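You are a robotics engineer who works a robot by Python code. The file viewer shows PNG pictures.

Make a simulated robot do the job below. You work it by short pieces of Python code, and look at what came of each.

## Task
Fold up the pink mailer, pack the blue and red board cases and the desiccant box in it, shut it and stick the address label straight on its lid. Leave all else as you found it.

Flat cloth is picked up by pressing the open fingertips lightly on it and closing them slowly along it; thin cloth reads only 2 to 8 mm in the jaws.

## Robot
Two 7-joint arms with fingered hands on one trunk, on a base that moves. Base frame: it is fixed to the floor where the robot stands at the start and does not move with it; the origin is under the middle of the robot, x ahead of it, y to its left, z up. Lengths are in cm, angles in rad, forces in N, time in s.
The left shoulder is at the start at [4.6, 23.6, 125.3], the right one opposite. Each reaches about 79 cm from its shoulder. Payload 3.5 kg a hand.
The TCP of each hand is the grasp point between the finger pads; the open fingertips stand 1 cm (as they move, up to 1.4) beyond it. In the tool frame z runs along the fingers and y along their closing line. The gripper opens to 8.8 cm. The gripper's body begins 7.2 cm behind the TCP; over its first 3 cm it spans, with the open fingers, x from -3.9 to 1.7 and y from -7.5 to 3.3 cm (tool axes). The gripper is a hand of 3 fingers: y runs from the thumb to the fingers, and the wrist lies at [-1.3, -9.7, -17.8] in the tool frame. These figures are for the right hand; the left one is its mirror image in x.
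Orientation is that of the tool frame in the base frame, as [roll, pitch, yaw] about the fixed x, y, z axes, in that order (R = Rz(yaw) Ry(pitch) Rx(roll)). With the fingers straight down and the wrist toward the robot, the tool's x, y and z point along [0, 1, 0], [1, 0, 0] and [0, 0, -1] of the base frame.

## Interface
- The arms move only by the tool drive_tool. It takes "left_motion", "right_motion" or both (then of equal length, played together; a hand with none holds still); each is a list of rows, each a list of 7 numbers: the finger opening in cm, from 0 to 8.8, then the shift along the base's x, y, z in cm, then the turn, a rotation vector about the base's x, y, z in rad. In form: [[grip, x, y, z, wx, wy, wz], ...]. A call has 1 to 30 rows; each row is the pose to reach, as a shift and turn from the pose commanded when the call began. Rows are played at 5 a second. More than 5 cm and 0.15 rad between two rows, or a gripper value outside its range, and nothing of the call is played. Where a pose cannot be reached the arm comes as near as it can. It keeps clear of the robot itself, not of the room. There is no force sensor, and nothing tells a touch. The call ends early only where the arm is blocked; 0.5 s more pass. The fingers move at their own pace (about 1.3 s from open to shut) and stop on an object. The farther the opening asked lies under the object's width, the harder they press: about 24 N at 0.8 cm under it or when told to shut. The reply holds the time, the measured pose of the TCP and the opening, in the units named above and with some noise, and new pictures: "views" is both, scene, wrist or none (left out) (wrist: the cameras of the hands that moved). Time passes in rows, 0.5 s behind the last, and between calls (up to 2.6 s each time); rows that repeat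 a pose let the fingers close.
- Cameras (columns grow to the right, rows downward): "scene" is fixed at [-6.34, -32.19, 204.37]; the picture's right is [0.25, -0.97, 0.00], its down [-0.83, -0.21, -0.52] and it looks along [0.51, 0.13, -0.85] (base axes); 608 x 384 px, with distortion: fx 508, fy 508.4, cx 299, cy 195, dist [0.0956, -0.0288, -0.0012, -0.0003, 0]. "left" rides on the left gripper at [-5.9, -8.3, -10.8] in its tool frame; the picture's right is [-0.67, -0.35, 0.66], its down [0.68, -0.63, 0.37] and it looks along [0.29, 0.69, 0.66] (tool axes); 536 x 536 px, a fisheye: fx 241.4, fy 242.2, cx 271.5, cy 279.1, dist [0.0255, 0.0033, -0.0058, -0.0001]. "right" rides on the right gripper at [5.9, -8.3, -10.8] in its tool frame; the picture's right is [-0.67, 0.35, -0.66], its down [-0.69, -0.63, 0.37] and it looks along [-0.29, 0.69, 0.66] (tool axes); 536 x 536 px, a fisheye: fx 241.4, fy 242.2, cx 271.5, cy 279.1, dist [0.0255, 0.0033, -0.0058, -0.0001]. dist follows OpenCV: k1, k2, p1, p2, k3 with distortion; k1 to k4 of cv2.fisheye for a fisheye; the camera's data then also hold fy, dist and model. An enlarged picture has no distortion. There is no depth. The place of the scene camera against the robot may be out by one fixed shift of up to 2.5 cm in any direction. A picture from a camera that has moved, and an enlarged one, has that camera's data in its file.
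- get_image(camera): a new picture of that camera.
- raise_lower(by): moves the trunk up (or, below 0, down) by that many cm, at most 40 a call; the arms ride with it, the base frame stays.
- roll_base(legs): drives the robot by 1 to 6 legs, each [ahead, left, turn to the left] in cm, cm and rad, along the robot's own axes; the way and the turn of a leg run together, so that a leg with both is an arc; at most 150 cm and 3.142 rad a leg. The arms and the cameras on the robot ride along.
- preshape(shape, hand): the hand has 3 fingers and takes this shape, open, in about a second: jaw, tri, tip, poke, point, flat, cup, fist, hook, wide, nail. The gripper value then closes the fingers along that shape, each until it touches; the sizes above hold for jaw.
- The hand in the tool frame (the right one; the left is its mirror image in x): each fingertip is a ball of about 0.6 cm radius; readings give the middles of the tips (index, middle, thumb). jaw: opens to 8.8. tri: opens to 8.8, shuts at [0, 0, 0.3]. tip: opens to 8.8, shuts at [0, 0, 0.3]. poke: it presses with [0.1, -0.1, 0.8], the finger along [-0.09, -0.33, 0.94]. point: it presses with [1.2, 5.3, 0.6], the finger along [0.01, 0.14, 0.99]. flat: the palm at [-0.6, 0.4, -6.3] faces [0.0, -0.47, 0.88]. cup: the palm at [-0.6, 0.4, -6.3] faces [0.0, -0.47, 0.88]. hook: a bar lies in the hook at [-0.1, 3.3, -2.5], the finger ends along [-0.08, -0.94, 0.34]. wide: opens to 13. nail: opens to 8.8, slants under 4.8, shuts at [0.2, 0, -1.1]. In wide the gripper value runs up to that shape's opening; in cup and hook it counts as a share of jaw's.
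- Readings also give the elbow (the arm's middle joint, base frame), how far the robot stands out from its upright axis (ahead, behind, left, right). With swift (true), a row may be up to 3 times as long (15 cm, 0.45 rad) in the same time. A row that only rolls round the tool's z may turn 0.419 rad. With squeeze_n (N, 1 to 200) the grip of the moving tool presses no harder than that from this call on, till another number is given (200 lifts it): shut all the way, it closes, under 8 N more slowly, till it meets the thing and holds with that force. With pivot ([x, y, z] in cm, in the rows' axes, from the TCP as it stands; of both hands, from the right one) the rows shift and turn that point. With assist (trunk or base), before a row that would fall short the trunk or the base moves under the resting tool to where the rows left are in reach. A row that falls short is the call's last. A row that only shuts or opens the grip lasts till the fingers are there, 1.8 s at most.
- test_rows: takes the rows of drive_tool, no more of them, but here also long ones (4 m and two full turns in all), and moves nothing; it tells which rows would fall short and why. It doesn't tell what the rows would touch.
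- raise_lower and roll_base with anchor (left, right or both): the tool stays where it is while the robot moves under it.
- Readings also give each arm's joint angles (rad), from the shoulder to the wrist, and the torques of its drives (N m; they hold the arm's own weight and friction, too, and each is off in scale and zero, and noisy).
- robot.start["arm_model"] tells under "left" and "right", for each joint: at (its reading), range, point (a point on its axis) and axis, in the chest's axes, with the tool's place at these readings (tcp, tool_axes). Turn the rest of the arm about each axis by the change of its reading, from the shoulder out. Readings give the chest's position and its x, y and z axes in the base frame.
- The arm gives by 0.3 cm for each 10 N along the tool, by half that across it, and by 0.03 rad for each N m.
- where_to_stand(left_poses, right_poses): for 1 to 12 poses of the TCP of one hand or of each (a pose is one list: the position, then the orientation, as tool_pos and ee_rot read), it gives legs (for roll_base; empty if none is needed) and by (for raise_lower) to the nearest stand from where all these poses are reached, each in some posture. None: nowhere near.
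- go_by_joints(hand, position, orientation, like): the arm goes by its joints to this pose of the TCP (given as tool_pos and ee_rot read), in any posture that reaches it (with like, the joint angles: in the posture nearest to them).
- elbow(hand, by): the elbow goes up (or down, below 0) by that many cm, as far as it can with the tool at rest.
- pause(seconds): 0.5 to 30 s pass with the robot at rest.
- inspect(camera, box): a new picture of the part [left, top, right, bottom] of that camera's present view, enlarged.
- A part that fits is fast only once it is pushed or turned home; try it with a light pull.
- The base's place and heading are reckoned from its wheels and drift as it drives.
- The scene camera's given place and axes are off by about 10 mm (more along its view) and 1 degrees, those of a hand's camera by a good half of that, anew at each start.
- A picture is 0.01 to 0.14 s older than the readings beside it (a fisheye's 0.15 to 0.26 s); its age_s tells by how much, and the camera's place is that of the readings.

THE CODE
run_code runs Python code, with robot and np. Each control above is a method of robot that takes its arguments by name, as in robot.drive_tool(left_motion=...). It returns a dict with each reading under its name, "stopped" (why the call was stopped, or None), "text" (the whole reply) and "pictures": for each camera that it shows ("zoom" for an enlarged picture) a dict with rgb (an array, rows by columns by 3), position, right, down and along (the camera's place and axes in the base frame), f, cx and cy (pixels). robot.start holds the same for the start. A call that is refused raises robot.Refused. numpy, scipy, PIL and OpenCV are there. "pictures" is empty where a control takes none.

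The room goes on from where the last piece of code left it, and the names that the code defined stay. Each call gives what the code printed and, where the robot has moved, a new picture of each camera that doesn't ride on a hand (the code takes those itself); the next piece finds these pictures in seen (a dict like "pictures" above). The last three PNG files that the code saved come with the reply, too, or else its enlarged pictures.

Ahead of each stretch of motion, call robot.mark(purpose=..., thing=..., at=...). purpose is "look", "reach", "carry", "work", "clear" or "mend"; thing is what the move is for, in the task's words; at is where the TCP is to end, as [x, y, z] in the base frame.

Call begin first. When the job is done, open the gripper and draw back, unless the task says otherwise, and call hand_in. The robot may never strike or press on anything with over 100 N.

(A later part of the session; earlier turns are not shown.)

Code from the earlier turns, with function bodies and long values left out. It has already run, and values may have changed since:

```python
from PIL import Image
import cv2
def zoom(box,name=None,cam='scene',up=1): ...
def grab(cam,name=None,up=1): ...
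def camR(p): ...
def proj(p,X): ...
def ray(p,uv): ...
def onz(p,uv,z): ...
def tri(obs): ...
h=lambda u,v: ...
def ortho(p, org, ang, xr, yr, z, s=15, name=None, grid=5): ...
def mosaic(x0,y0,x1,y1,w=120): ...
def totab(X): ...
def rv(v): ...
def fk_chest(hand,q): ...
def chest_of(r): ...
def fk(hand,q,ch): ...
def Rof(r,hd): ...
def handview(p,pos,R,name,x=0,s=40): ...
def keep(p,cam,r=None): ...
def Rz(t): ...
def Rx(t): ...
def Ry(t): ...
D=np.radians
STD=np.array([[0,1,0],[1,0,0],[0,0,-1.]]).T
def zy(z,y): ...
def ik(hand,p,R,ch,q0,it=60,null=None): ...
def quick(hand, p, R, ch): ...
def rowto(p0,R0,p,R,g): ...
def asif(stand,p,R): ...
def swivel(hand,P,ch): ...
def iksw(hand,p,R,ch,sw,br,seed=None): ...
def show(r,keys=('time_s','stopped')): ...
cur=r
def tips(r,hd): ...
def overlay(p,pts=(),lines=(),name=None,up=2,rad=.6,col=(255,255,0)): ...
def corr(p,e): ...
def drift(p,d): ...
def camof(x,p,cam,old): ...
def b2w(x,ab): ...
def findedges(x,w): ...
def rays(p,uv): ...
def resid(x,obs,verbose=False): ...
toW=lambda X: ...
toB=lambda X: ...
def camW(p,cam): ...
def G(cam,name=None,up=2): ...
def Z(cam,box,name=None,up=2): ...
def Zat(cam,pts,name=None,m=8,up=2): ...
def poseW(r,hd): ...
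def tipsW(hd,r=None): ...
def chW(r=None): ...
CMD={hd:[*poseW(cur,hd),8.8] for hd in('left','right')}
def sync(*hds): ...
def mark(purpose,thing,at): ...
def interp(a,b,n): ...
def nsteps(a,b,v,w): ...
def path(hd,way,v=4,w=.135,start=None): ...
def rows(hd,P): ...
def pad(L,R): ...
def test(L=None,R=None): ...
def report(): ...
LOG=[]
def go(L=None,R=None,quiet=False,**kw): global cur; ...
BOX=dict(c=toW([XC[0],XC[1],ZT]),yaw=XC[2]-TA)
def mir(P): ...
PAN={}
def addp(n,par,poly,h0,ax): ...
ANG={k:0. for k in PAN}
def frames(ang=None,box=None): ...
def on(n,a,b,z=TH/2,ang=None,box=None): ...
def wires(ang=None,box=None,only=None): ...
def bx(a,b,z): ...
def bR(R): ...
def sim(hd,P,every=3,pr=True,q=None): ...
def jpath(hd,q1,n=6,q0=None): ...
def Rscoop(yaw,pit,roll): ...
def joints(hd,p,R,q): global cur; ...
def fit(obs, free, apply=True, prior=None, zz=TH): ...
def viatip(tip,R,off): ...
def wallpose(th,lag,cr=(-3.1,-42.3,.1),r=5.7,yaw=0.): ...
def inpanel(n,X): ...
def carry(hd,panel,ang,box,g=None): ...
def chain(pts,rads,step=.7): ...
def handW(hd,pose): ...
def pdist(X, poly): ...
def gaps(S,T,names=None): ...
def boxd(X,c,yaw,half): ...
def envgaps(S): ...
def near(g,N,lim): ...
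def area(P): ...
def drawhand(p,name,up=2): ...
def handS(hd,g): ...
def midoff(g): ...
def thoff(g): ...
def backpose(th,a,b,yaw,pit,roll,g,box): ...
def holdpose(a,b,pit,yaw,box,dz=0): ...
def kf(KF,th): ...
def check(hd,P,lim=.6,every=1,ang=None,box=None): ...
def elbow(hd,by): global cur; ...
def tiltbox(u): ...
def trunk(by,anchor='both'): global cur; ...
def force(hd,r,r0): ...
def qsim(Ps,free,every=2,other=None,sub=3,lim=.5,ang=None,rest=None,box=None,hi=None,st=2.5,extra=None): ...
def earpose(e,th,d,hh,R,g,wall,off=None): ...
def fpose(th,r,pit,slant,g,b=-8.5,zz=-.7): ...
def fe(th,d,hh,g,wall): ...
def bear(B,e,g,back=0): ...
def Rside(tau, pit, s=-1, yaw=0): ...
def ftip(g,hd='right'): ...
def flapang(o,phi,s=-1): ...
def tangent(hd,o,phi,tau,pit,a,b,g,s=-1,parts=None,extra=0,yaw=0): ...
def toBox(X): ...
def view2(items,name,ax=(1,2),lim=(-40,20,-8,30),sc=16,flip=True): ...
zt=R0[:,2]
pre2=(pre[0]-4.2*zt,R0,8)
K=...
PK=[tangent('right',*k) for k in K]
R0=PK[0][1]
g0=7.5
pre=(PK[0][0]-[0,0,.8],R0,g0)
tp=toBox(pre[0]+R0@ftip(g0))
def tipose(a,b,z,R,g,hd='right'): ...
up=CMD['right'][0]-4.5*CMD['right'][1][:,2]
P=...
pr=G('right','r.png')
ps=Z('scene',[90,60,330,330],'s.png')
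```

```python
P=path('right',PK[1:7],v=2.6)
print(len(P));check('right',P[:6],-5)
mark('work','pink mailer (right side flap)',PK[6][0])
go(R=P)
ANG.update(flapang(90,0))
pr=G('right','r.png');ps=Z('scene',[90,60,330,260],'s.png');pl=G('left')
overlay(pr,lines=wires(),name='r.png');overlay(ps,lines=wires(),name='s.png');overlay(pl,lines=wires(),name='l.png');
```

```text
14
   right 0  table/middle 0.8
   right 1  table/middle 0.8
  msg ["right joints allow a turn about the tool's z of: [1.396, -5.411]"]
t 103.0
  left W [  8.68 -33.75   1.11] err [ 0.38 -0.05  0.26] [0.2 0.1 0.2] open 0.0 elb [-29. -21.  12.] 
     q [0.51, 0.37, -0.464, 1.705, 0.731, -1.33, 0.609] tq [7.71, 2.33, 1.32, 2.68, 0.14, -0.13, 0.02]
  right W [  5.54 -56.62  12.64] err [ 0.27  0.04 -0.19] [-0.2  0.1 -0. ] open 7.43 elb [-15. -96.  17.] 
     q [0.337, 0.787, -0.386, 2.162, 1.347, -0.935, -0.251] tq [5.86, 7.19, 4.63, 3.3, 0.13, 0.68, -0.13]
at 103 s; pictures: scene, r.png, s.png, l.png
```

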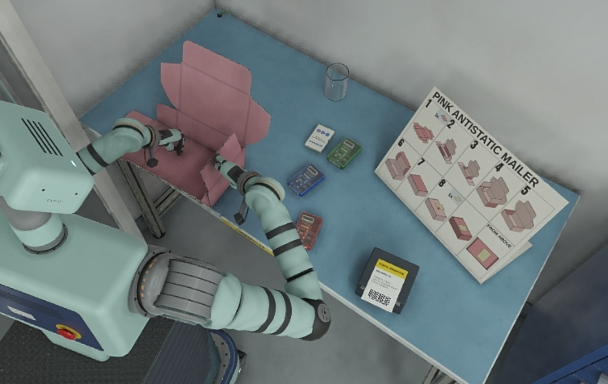

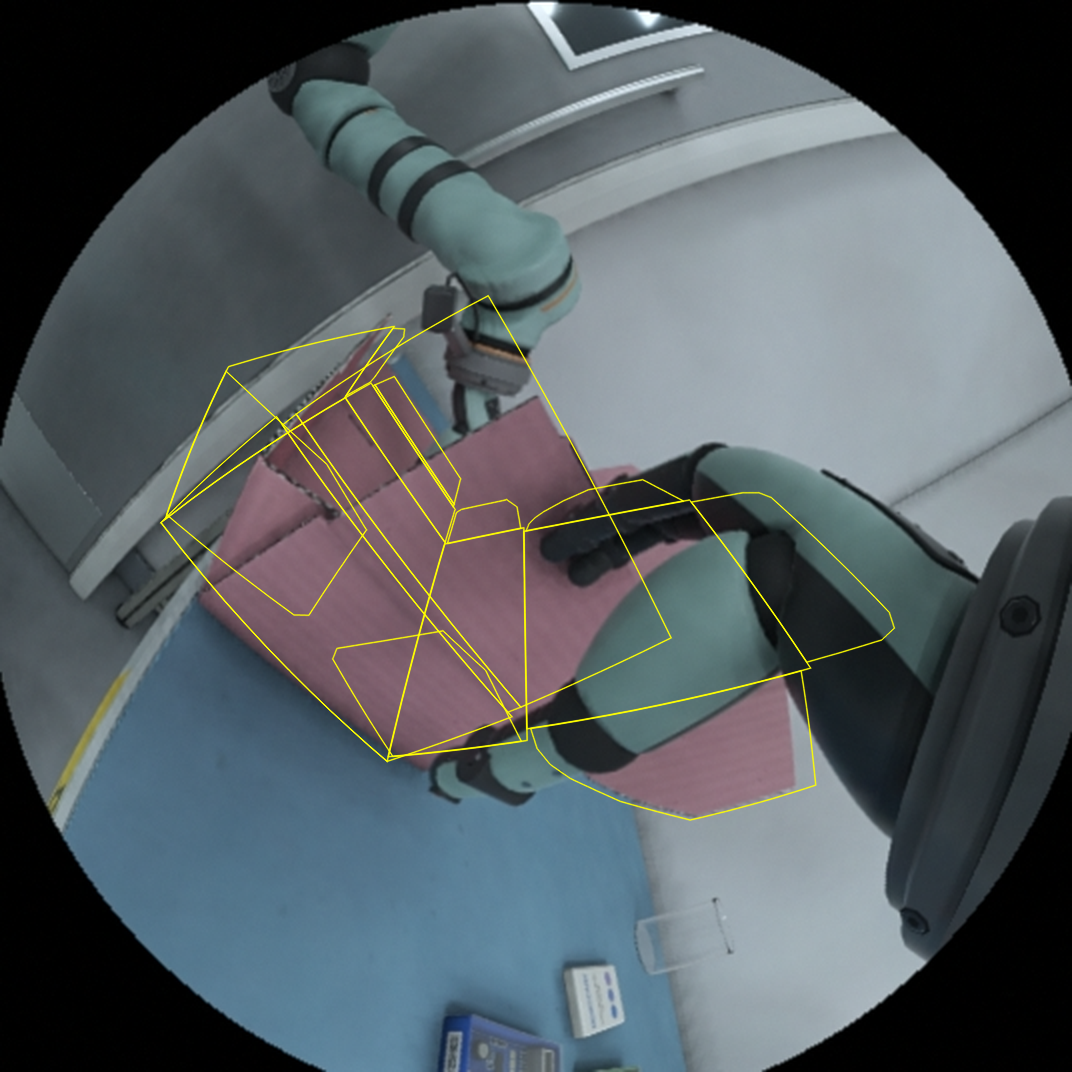

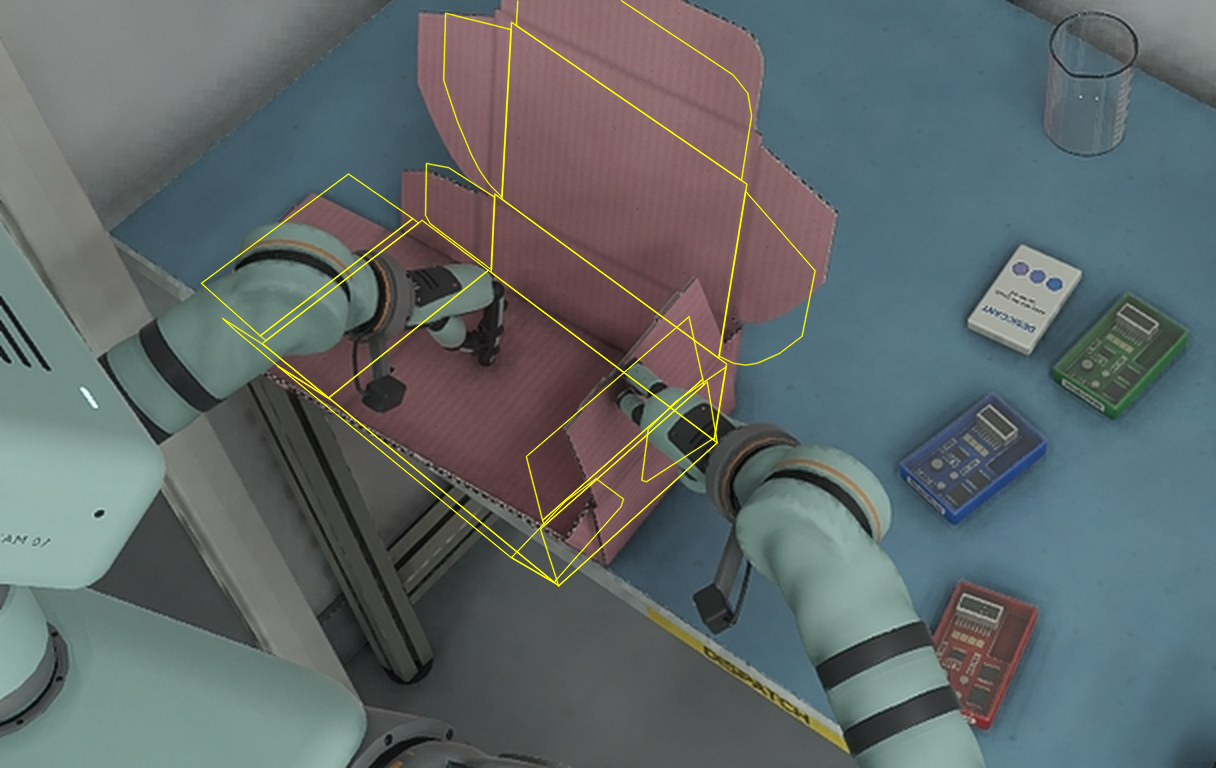

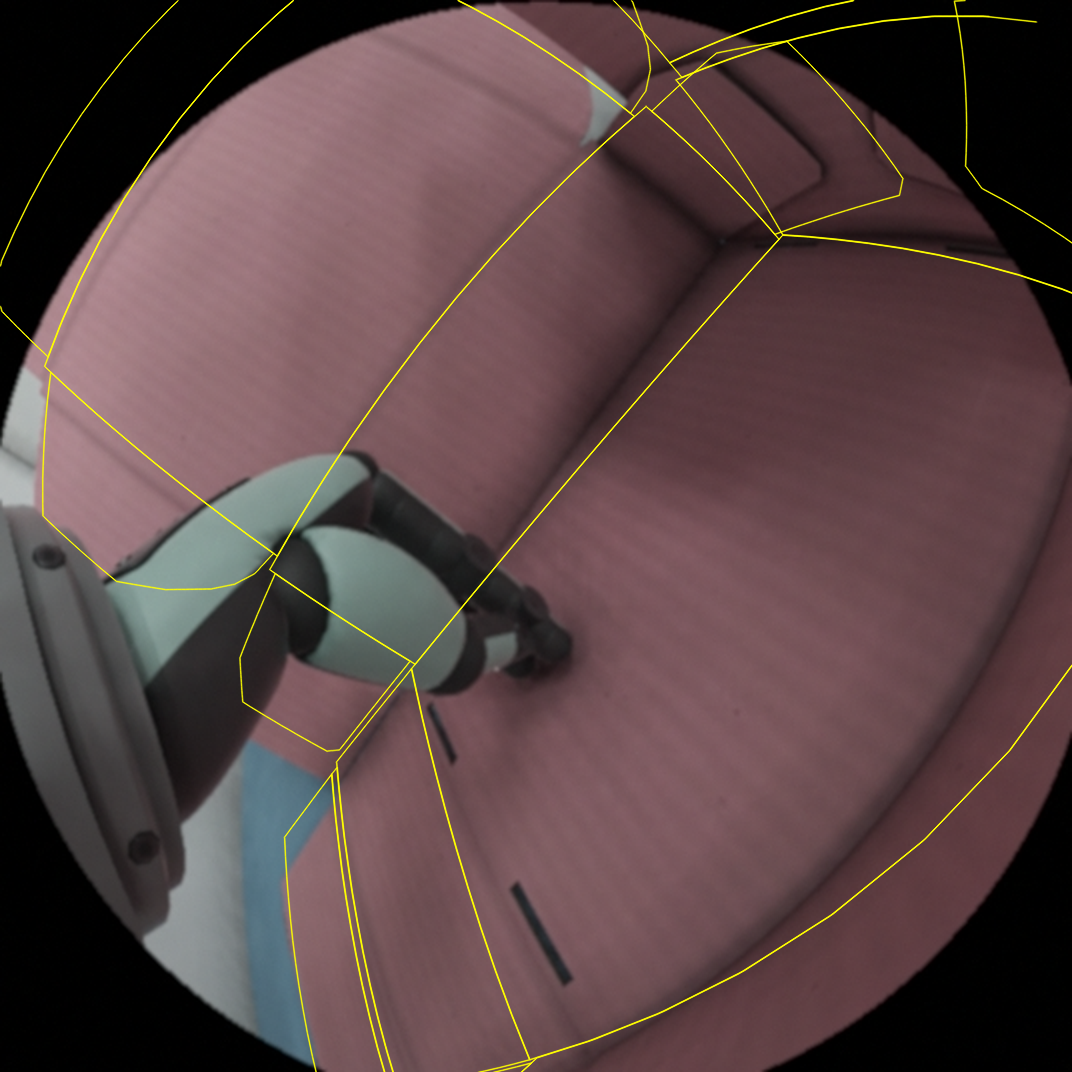

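```python
obs=[(ps,(838,213),'wR',28.55,-18.33),(ps,(419,13),'wL',28.55,18.33),(ps,(313,193),'iL',7.52,28.72),(ps,(607,565),'oR',-8.17,-12.6,0),(ps,(695,277),'iR',7.52,-28.72,.1),(ps,(566,430),'iR',-7.52,-28.72,.1),(ps,(567,541),'F',-15.8,-12.28,.1),
(pr,(199,594),'oR',-8.17,-12.6,0),(pr,(538,397),'iR',-7.52,-28.72,.1),(pr,(262,456),'F',-15.8,-12.28,.1),(pr,(795,787),'wR',28.55,-18.33),
(pl,(722,241),'base',8.17,-12.28),(pl,(514,885),'base',-2.65,11.95),(pl,(568,983),'base',-5.95,11.95),(pl,(454,762),'base',2.65,11.95),(pl,(826,172),'eBR',8.7,-19.9)]
fit(obs,['n','l','yaw','F','B','oR','mR','eBR'])
overlay(pr,lines=wires(),name='r.png');overlay(ps,lines=wires(),name='s.png');overlay(pl,lines=wires(),name='l.png');
print(toBox(tipsW('right')),toBox(tipsW('left')))
```

```text
{'n': 7.3, 'l': -39.9, 'yaw': 4.2, 'F': 70.5, 'B': 70.8, 'oR': 85.4, 'mR': 17.5, 'eBR': 85.7}
res [0.18 0.04 0.06 0.23 0.2  0.06 0.12 0.61 0.36 0.28 0.52 0.39 0.32 0.3  0.33 0.14]
[[ -2.73 -12.4   14.12]
 [ -1.39 -12.91  14.47]
 [ -3.54 -20.38  10.52]] [[1.36 5.62 1.01]
 [2.19 6.96 0.95]
 [2.47 5.98 1.23]]
at 103 s; pictures: r.png, s.png, l.png
```

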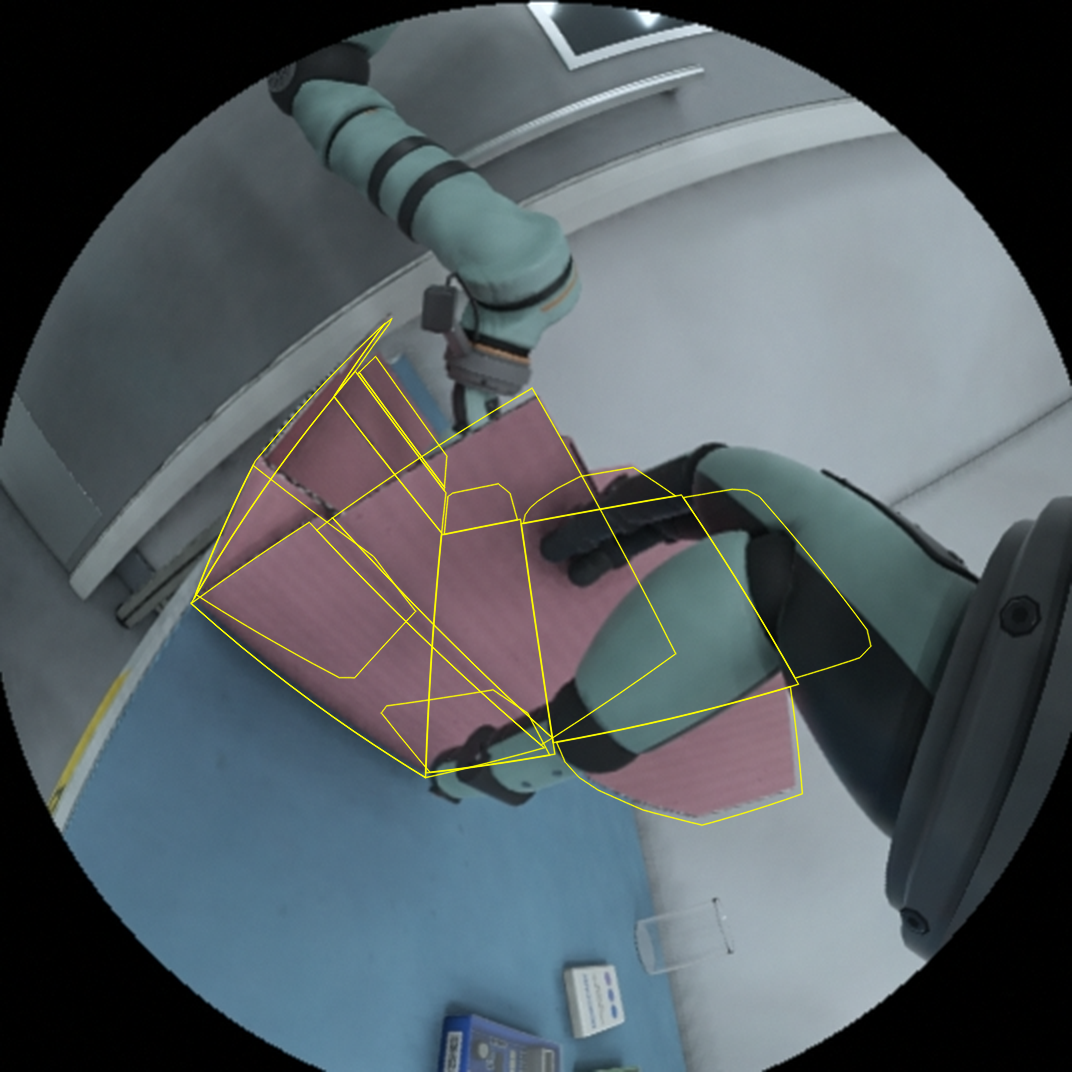

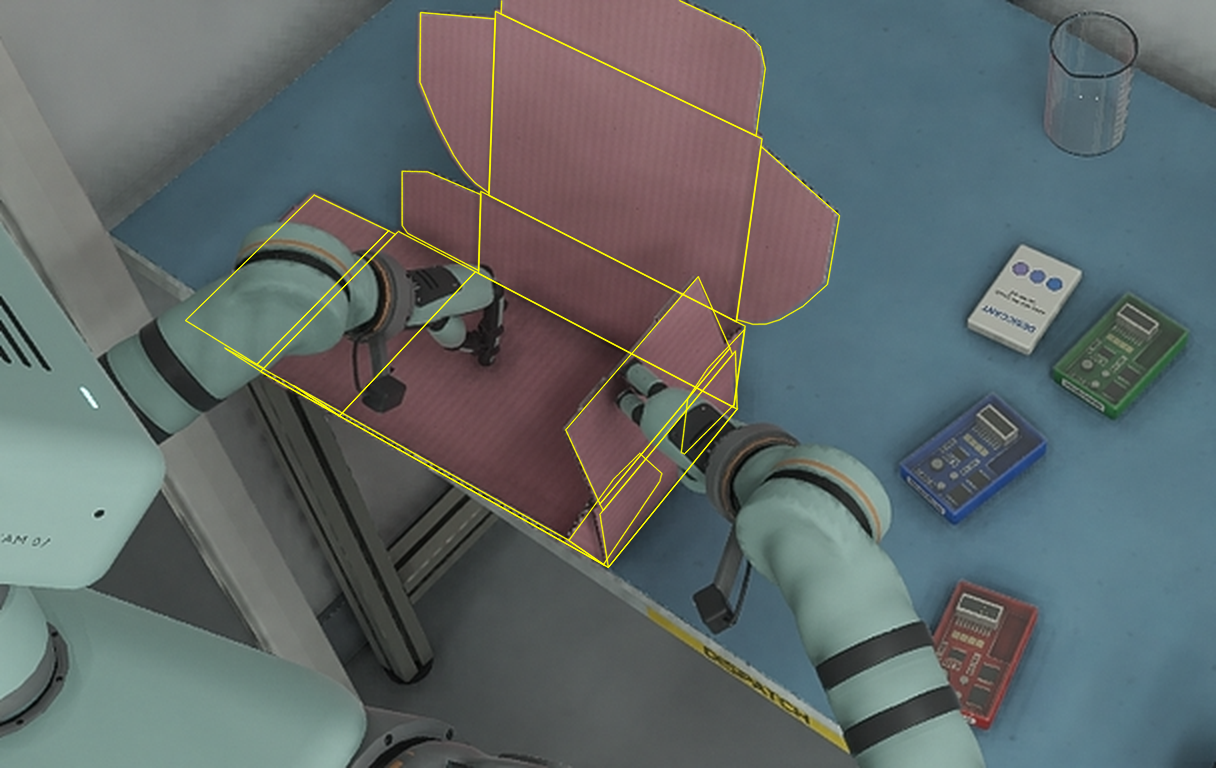

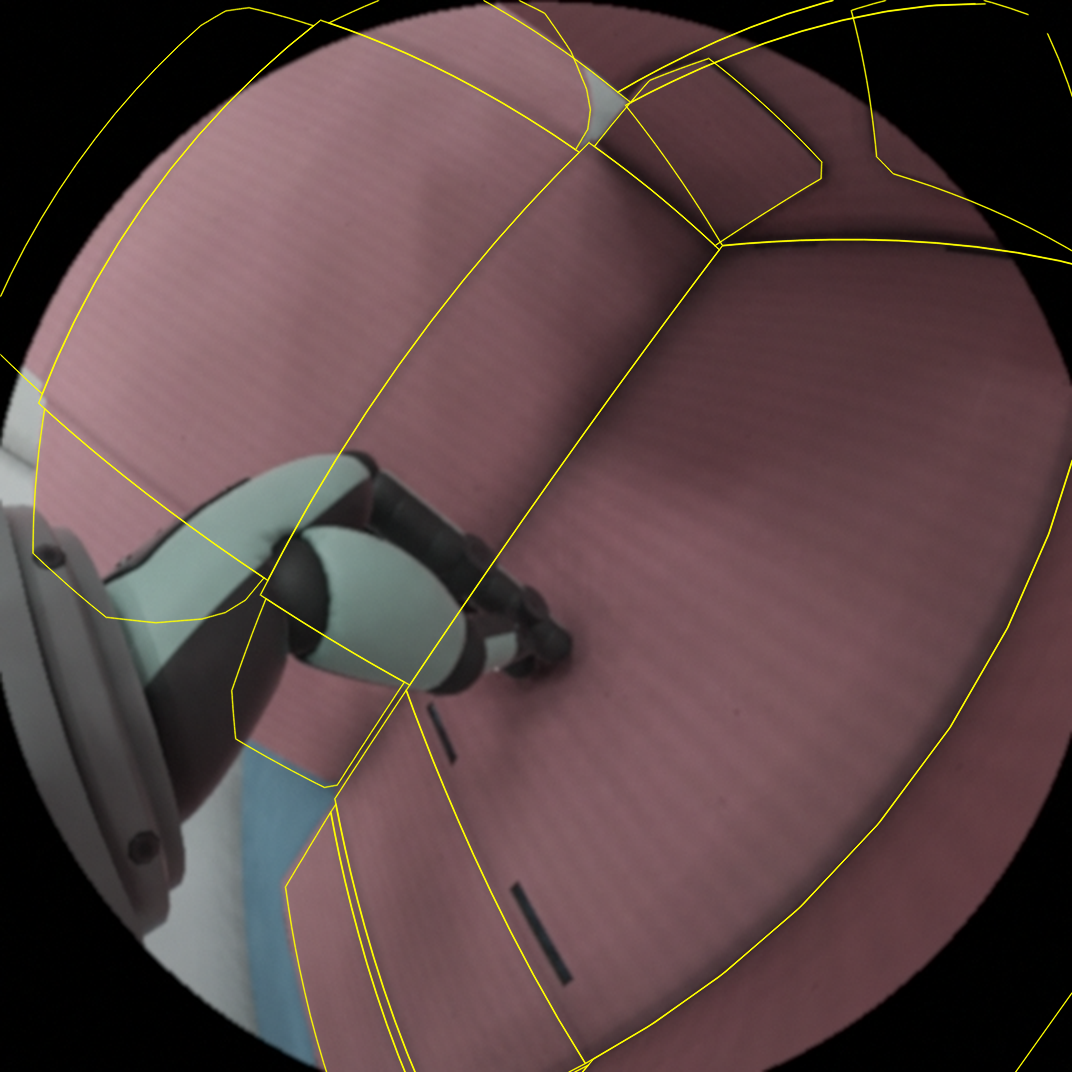

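```python
def both(hd,o,phi,tau,pit,a,b,s=-1,yaw=0,tg=0.):
    k='R' if s<0 else 'L';T=frames(flapang(o,phi,s))
    for g in np.arange(8.8,-.01,-.1):
        ps_=tangent(hd,o,phi,tau,pit,a,b,g,s,['index','middle'],yaw=yaw)
        S,N=handW(hd,ps_);m=np.isin(N,['thumb'])
        if gaps(S,T,['o'+k])['o'+k][m].min()<=tg: break
    return ps_
K2=[(91,28,27,13,-2,27.1,7.5,-1,None,0,-6),(92,52,29,10,-2,27.2,7.5,-1,None,0,-3),(90,75,29,7,-2,27.2,7.3,-1,None,0,-1)]
PK2=[tangent('right',*k) for k in K2]
K3=[(90,92,26,5,-2,27.2),(90,112,17,4,-2,27.1),(90,132,9,3,-2,26.9),(90,150,3,2,-2,26.7),(90,165,0,1,-2,26.5),(90,176,0,0,-2,26.4)]
PK3=[both('right',*k) for k in K3]
for k,ps_ in zip(K2+K3,PK2+PK3):
    S,N=handW('right',ps_);T=frames(flapang(k[0],k[1]));S2,N2=handW('left',CMD['left'])
    dd=(np.linalg.norm(S[:,None,:3]-S2[None,:,:3],axis=-1)-S[:,3,None]-S2[None,:,3]).min()
    print(k[:2],'g %.1f'%ps_[2],'tcp',toBox(ps_[0]).round(1),'tip',toBox(ps_[0]+ps_[1]@ftip(ps_[2])).round(1),'th',toBox(ps_[0]+ps_[1]@thoff(ps_[2])).round(1),near(gaps(S,T),N,.8),'|',near(envgaps(S),N,2),'hands %.1f'%dd,near({n:d for n,d in gaps(S2,T).items() if n!='base'},N2,2))
view2([([('right',p_)],flapang(k[0],k[1])) for k,p_ in list(zip(K2+K3,PK2+PK3))],'v.png',sc=18,lim=(-28,0,-1,19))
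qs=sim('right',path('right',PK2+PK3),2)
```

```text
(91, 28) g 7.5 tcp [ -2.7 -14.1  12.5] tip [ -2.  -10.2  14.3] th [ -3.  -17.9  10.4] iR/index 0.0 |  hands 12.5 
(92, 52) g 7.5 tcp [ -2.5 -11.5  10.9] tip [-2.  -7.6 12.8] th [ -2.6 -15.2   8.6] iR/index 0.0 |  hands 10.1 
(90, 75) g 7.3 tcp [ -2.3 -10.3   9. ] tip [-2.  -6.5 10.8] th [ -2.3 -14.    6.8] eFR/thumb 0.6 oR/thumb 0.7 iR/index 0.0 |  hands 9.2 
(90, 92) g 6.8 tcp [-2.2 -9.7  7.5] tip [-2. -6.  9.] th [ -2.2 -13.2   5.6] eFR/thumb -0.2 oR/thumb -0.1 mR/thumb 0.6 iR/index 0.0 |  hands 9.0 
(90, 112) g 6.1 tcp [-2.2 -9.8  6. ] tip [-2.  -6.2  6.8] th [ -2.2 -13.2   4.8] eFR/thumb -0.2 oR/thumb -0.1 mR/thumb 0.3 iR/index 0.0 |  hands 9.3 
(90, 132) g 4.9 tcp [ -2.2 -10.2   4.8] tip [-2.  -7.2  5. ] th [ -2.2 -13.2   4.1] eFR/thumb -0.1 oR/thumb -0.0 mR/thumb 0.2 iR/index 0.0 |  hands 9.7 
(90, 150) g 3.4 tcp [ -2.2 -10.8   3.9] tip [-2.  -8.5  3.7] th [ -2.2 -13.2   3.5] eFR/thumb -0.2 oR/thumb -0.1 mR/thumb 0.1 iR/index 0.0 |  hands 9.9 
(90, 165) g 2.1 tcp [ -2.2 -11.5   3.4] tip [-2.  -9.8  3.1] th [ -2.2 -13.2   3.2] eFR/thenar -0.2 oR/thumb -0.1 mR/thenar 0.1 iR/index 0.0 |  hands 10.3 
(90, 176) g 1.1 tcp [ -2.2 -11.9   3.1] tip [ -2.  -10.8   2.8] th [ -2.2 -13.2   2.9] eFR/thumb -0.1 oR/thumb -0.0 mR/thenar 0.2 iR/index 0.0 |  hands 10.8 
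  1 [ 0.47  0.69 -0.5   1.95  1.58 -0.9  -0.48] err 0.0 0.00 elb [-12. -92.  16.] wr [  4. -69.  22.]
  3 [ 0.56  0.64 -0.58  1.77  1.72 -0.97 -0.59] err 0.0 0.00 elb [-10. -90.  16.] wr [  7. -66.  19.]
  5 [ 0.64  0.66 -0.67  1.76  1.62 -1.05 -0.41] err 0.0 0.00 elb [ -8. -89.  18.] wr [  7. -64.  20.]
  7 [ 0.72  0.66 -0.75  1.74  1.58 -1.14 -0.28] err 0.0 0.00 elb [ -6. -88.  19.] wr [  7. -63.  21.]
  9 [ 0.8   0.67 -0.82  1.7   1.58 -1.26 -0.16] err 0.0 0.00 elb [ -5. -87.  20.] wr [  8. -61.  21.]
  10 [ 0.79  0.68 -0.82  1.69  1.61 -1.26 -0.17] err 0.0 0.00 elb [ -5. -87.  20.] wr [  8. -62.  21.]
at 103 s; pictures: v.png
```

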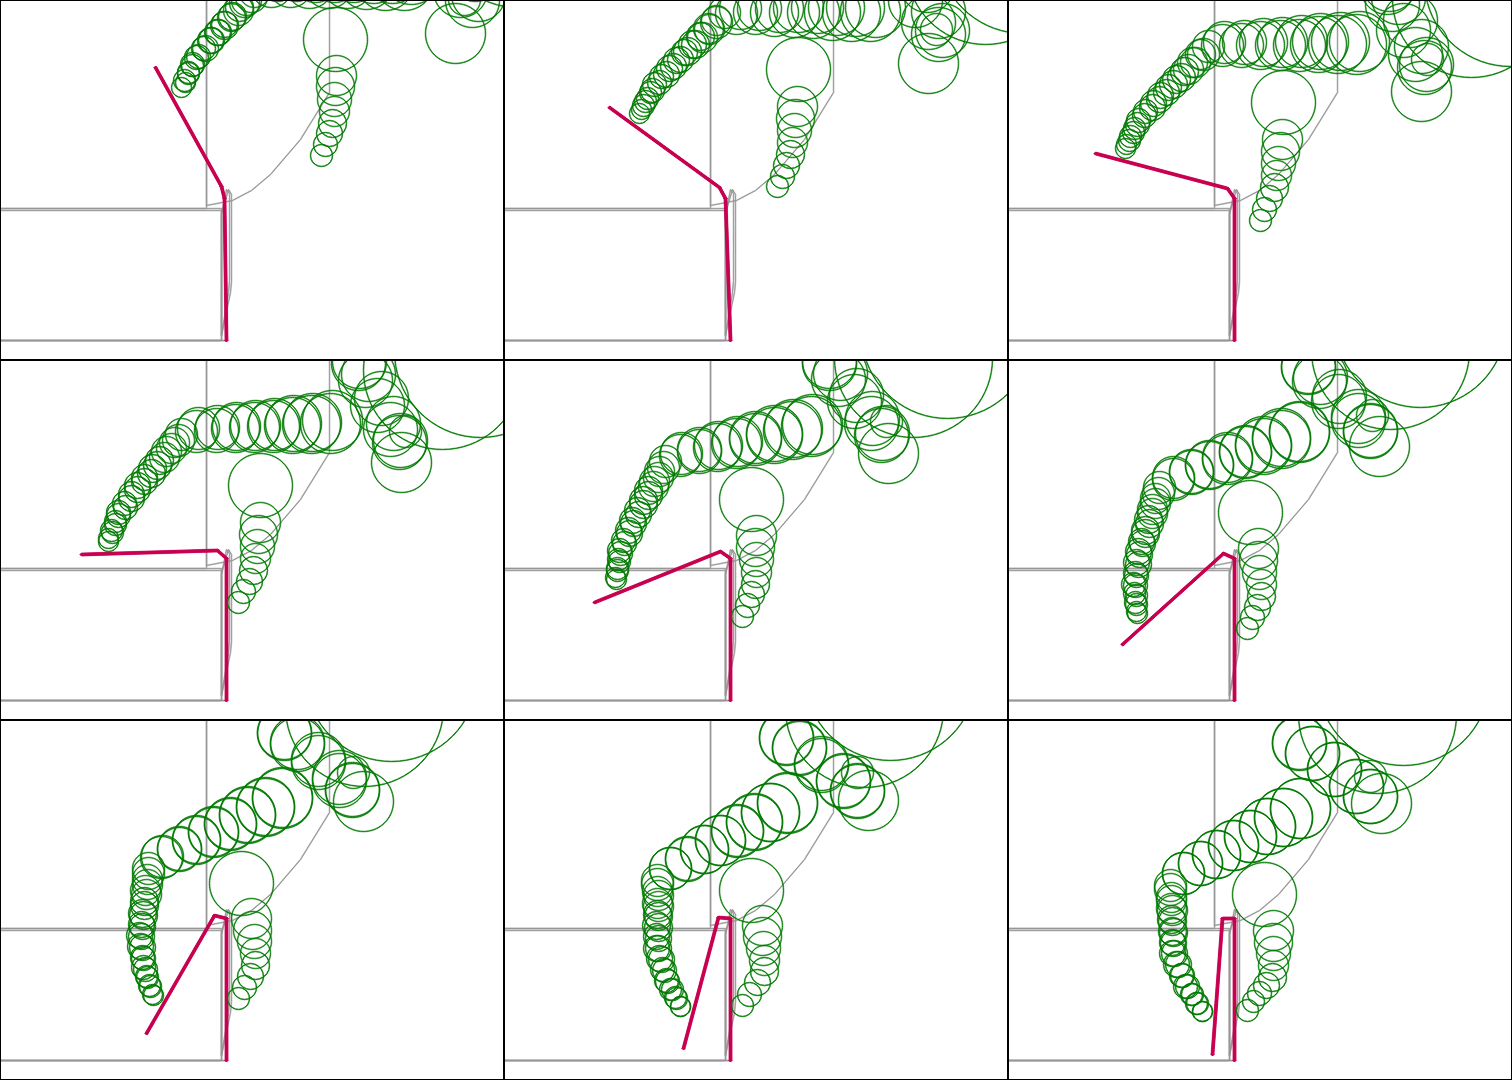

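```python
P=path('right',PK2+[(PK3[0][0],PK3[0][1],6.9)],v=1.4)
P=[(p,R,(7.5 if i<len(P)-2 else 6.9)) for i,(p,R,g) in enumerate(P)]
print(len(P))
mark('work','pink mailer (right inner wall)',P[-1][0])
go(R=P)
ANG.update(flapang(90,92))
def look(box=[90,60,330,260],ov=True,cams=('right','left')):
    global pr,ps,pl
    pr=G('right');ps=Z('scene',box);pl=G('left')
    L_=wires() if ov else []
    overlay(pr,lines=L_,name='r.png');overlay(ps,lines=L_,name='s.png');overlay(pl,lines=L_,name='l.png')
look()
```

```text
9
  msg ["right joints allow a turn about the tool's z of: [1.571, -3.84]"]
t 105.4
  left W [  8.63 -33.73   1.12] err [ 0.33 -0.03  0.27] [0.4 0.1 0.2] open 0.0 elb [-29. -21.  12.] 
     q [0.51, 0.37, -0.464, 1.703, 0.73, -1.328, 0.607] tq [8.52, 1.72, 1.29, 2.66, 0.43, 0.01, 0.05]
  right W [  5.8  -49.71   7.88] err [0.01 0.03 0.38] [ 1.2  0.1 -0.2] open 7.04 elb [-10. -90.  16.] 
     q [0.546, 0.641, -0.572, 1.789, 1.719, -0.962, -0.588] tq [4.31, 5.79, 0.17, 1.58, -0.52, -1.2, -0.14]
at 105 s; pictures: scene, r.png, s.png, l.png
```

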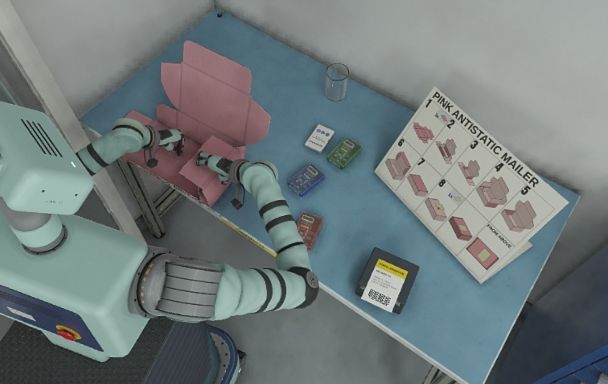

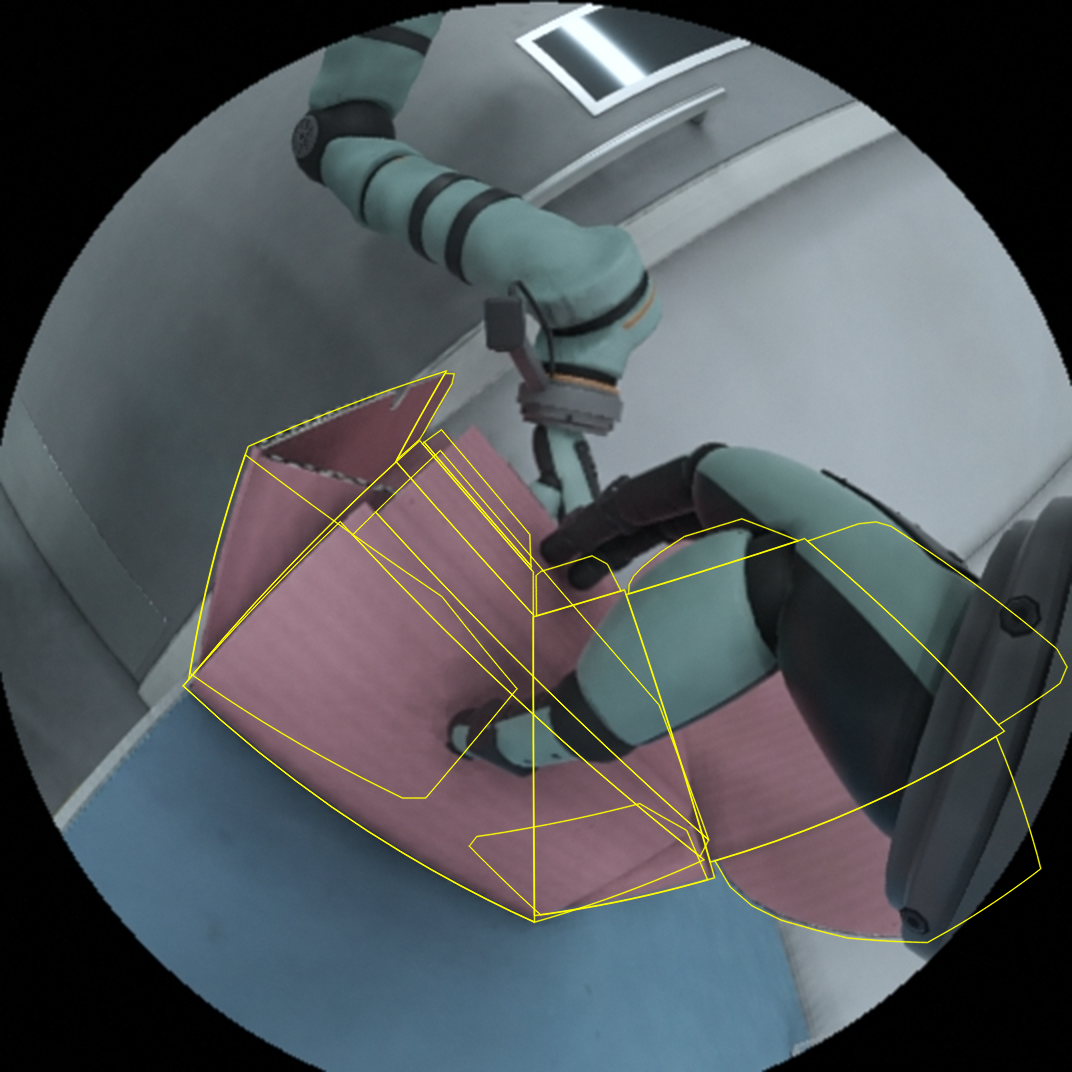

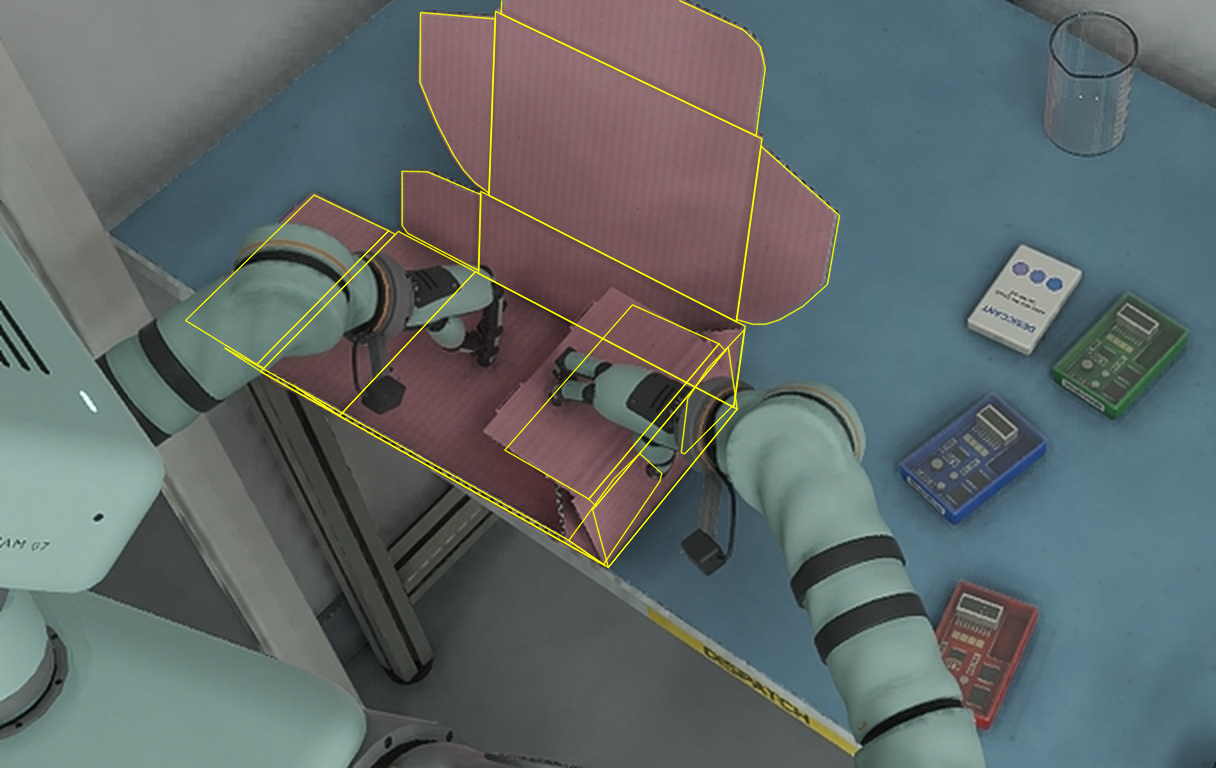

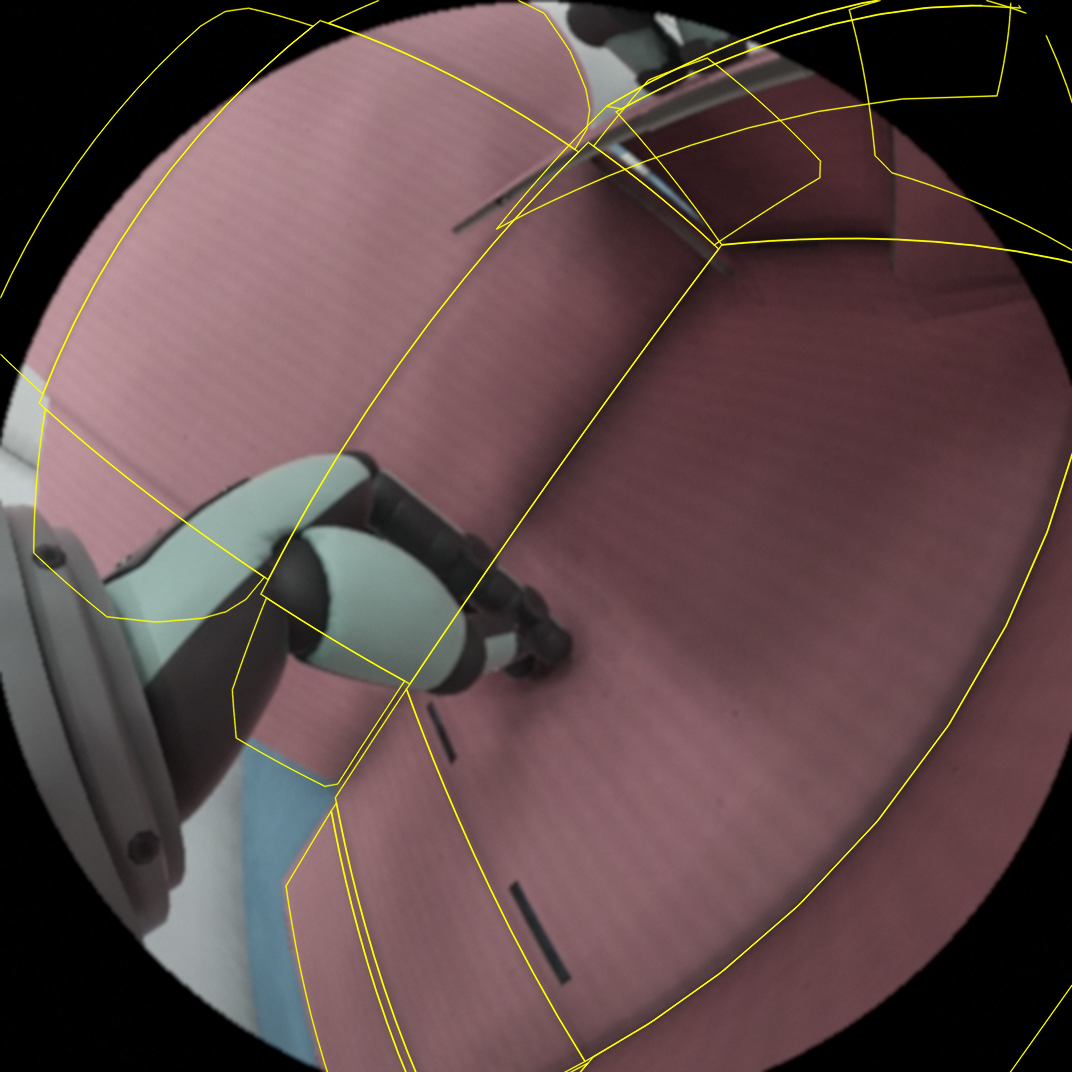

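```python
print(force('right',cur,LOG[-2]))
z1=Z('scene',[170,125,250,215],'s.png');z2=Z('right',[60,150,300,400],'r.png');z3=Z('left',[210,10,536,200],'l.png')
```

```text
[ 0.19 -7.43 10.03]
at 105 s; pictures: s.png, r.png, l.png
```

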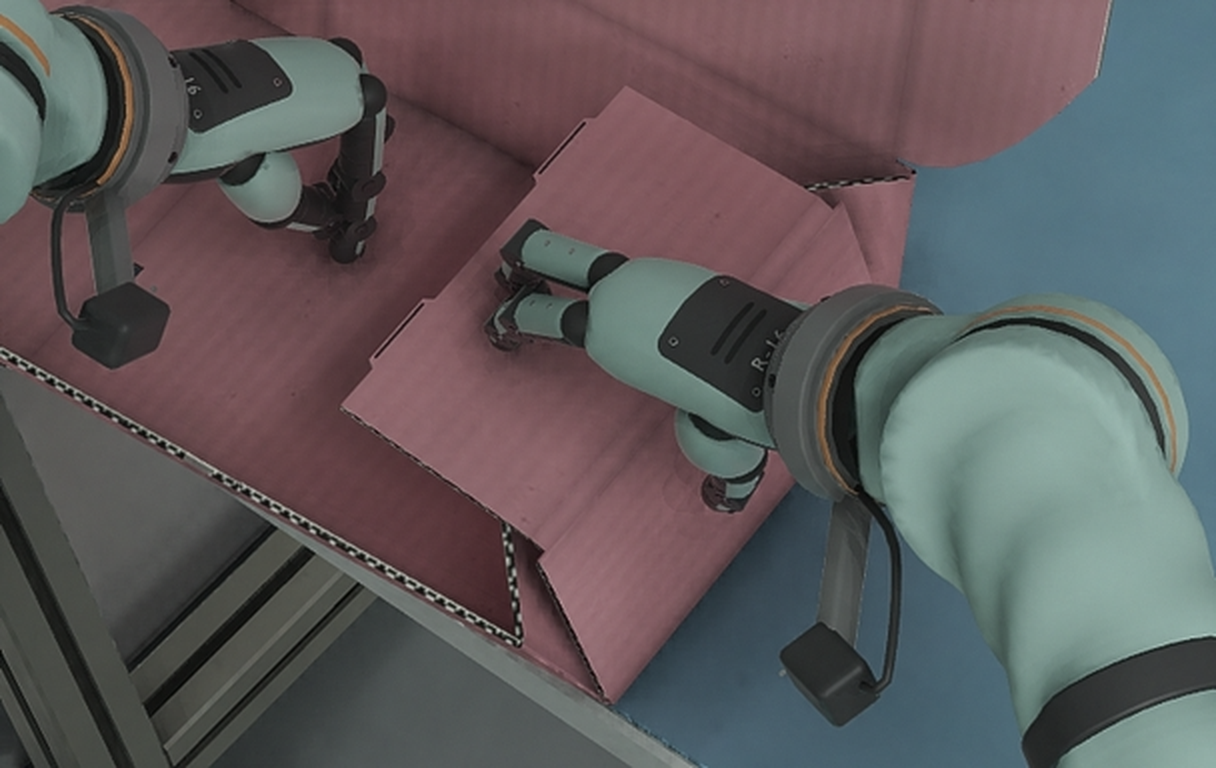

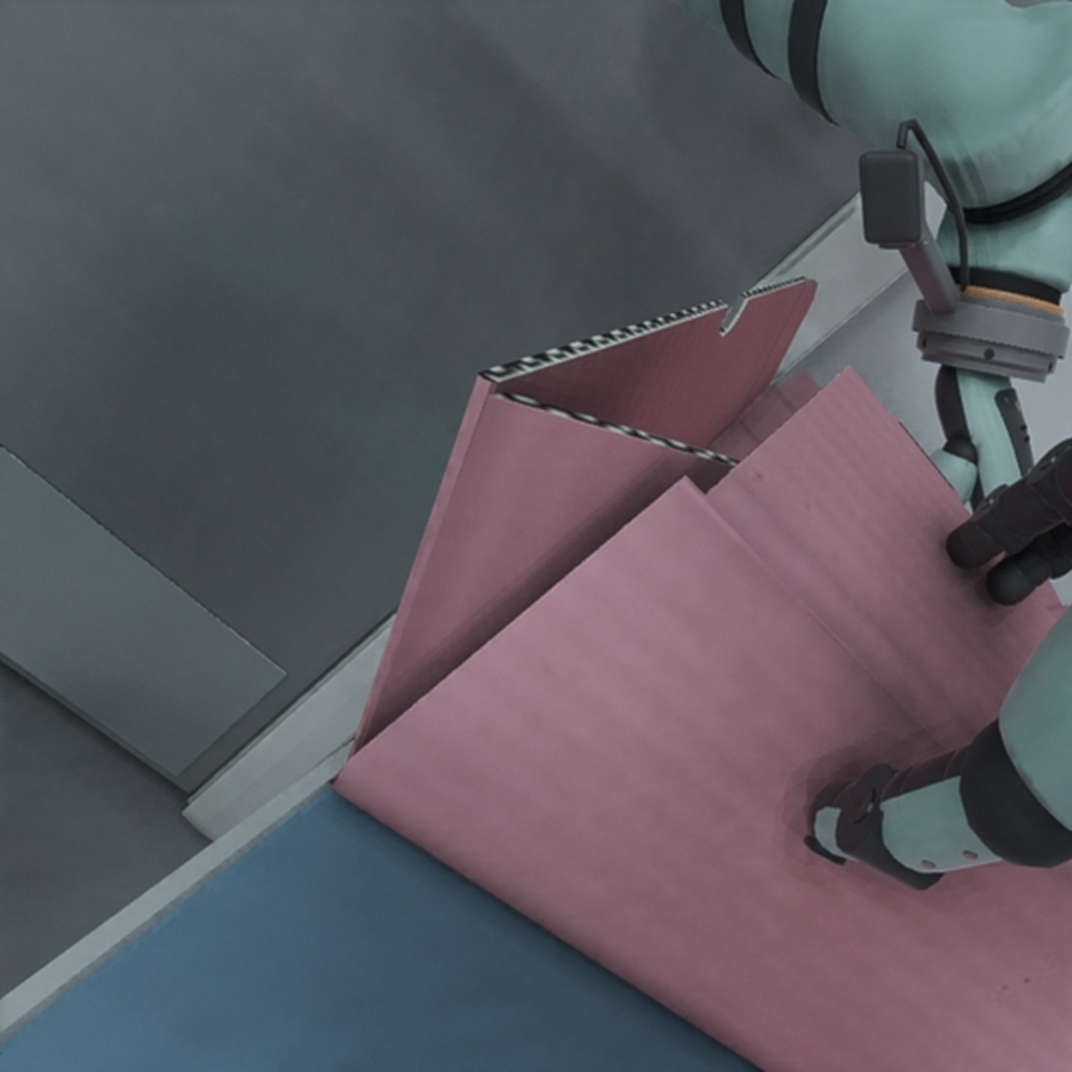

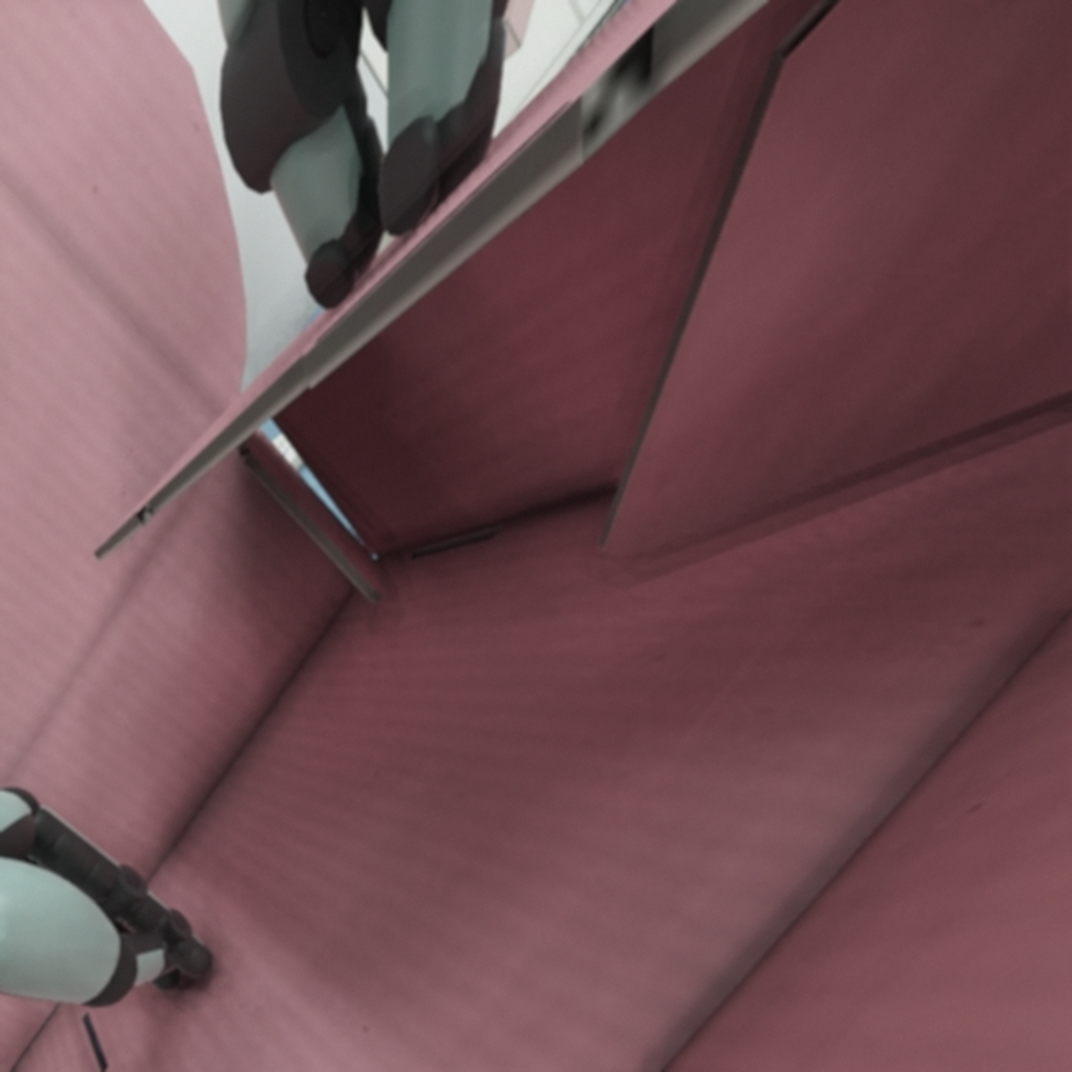

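```python
obs=[(z1,(342,407),'iR',-7.52,-28.72,0),(z1,(627,86),'iR',7.52,-28.72,0),(z1,(538,562),'oR',-8.17,-20.45,0),(z1,(845,203),'oR',8.17,-20.45,0),(z1,(610,704),'oR',-8.17,-12.6,0),(z1,(520,643),'F',-15.8,-12.28,.1),(z1,(914,172),'B',15.9,-12.28,.1),
(z2,(332,782),'oR',-8.17,-12.6,0),(z2,(688,477),'oR',-8.17,-20.45,0),(z2,(850,367),'iR',-7.52,-28.72,0),(z2,(482,374),'F',-15.8,-12.28,0),
(z3,(98,553),'iR',7.52,-28.72,.1),(z3,(375,600),'eBR',8.7,-19.9,.1),(z3,(243,455),'eBR',14.05,-20.05,.1),(z3,(604,547),'eFR',-8.7,-19.9),(z3,(783,55),'eFR',-14.05,-20.05)]
ANG.update(oR=100,mR=45,iR=30,eFR=120,eBR=120)
fit(obs,['n','l','yaw','F','B','oR','mR','iR','eBR','eFR'])
overlay(z1,lines=wires(),name='s.png');overlay(z2,lines=wires(),name='r.png');overlay(z3,lines=wires(),name='l.png');
print(toBox(tipsW('right')))
for e,sg in(('eFR',-1),('eBR',1)):
    print(e,[toBox(on(e,sg*a,-b)).round(2) for a,b in((15.6,12.28),(15.2,17.5),(14.05,20.05),(8.45,19.5))])
print([toBox(on(n,0,-b)).round(2) for n,b in(('oR',20.45),('mR',21.15),('iR',28.72))])
```

```text
{'n': 7.3, 'l': -39.7, 'yaw': 4.0, 'F': 69.5, 'B': 70.7, 'oR': 100.7, 'mR': 12.1, 'iR': 61.1, 'eBR': 128.8, 'eFR': 130.2}
res [0.11 0.18 0.13 0.05 0.11 0.11 0.08 0.24 0.2  0.24 0.31 0.35 0.06 0.15 0.33 0.31]
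[[ -2.65  -6.02   9.53]
 [ -1.19  -6.09   9.72]
 [ -2.19 -13.5    5.82]]
eFR [array([-10.76, -12.3 ,   7.07]), array([-6.88, -8.93,  8.09]), array([-4.65, -7.28,  7.69]), array([-3.09, -7.64,  2.3 ])]
eBR [array([ 10.62, -12.3 ,   7.12]), array([ 6.64, -9.02,  8.08]), array([ 4.39, -7.43,  7.66]), array([ 2.94, -7.77,  2.23])]
[array([  0.  , -11.16,   7.82]), array([  0.  , -10.89,   8.47]), array([ 0.  , -3.35,  9.28])]
at 105 s; pictures: s.png, r.png, l.png
```

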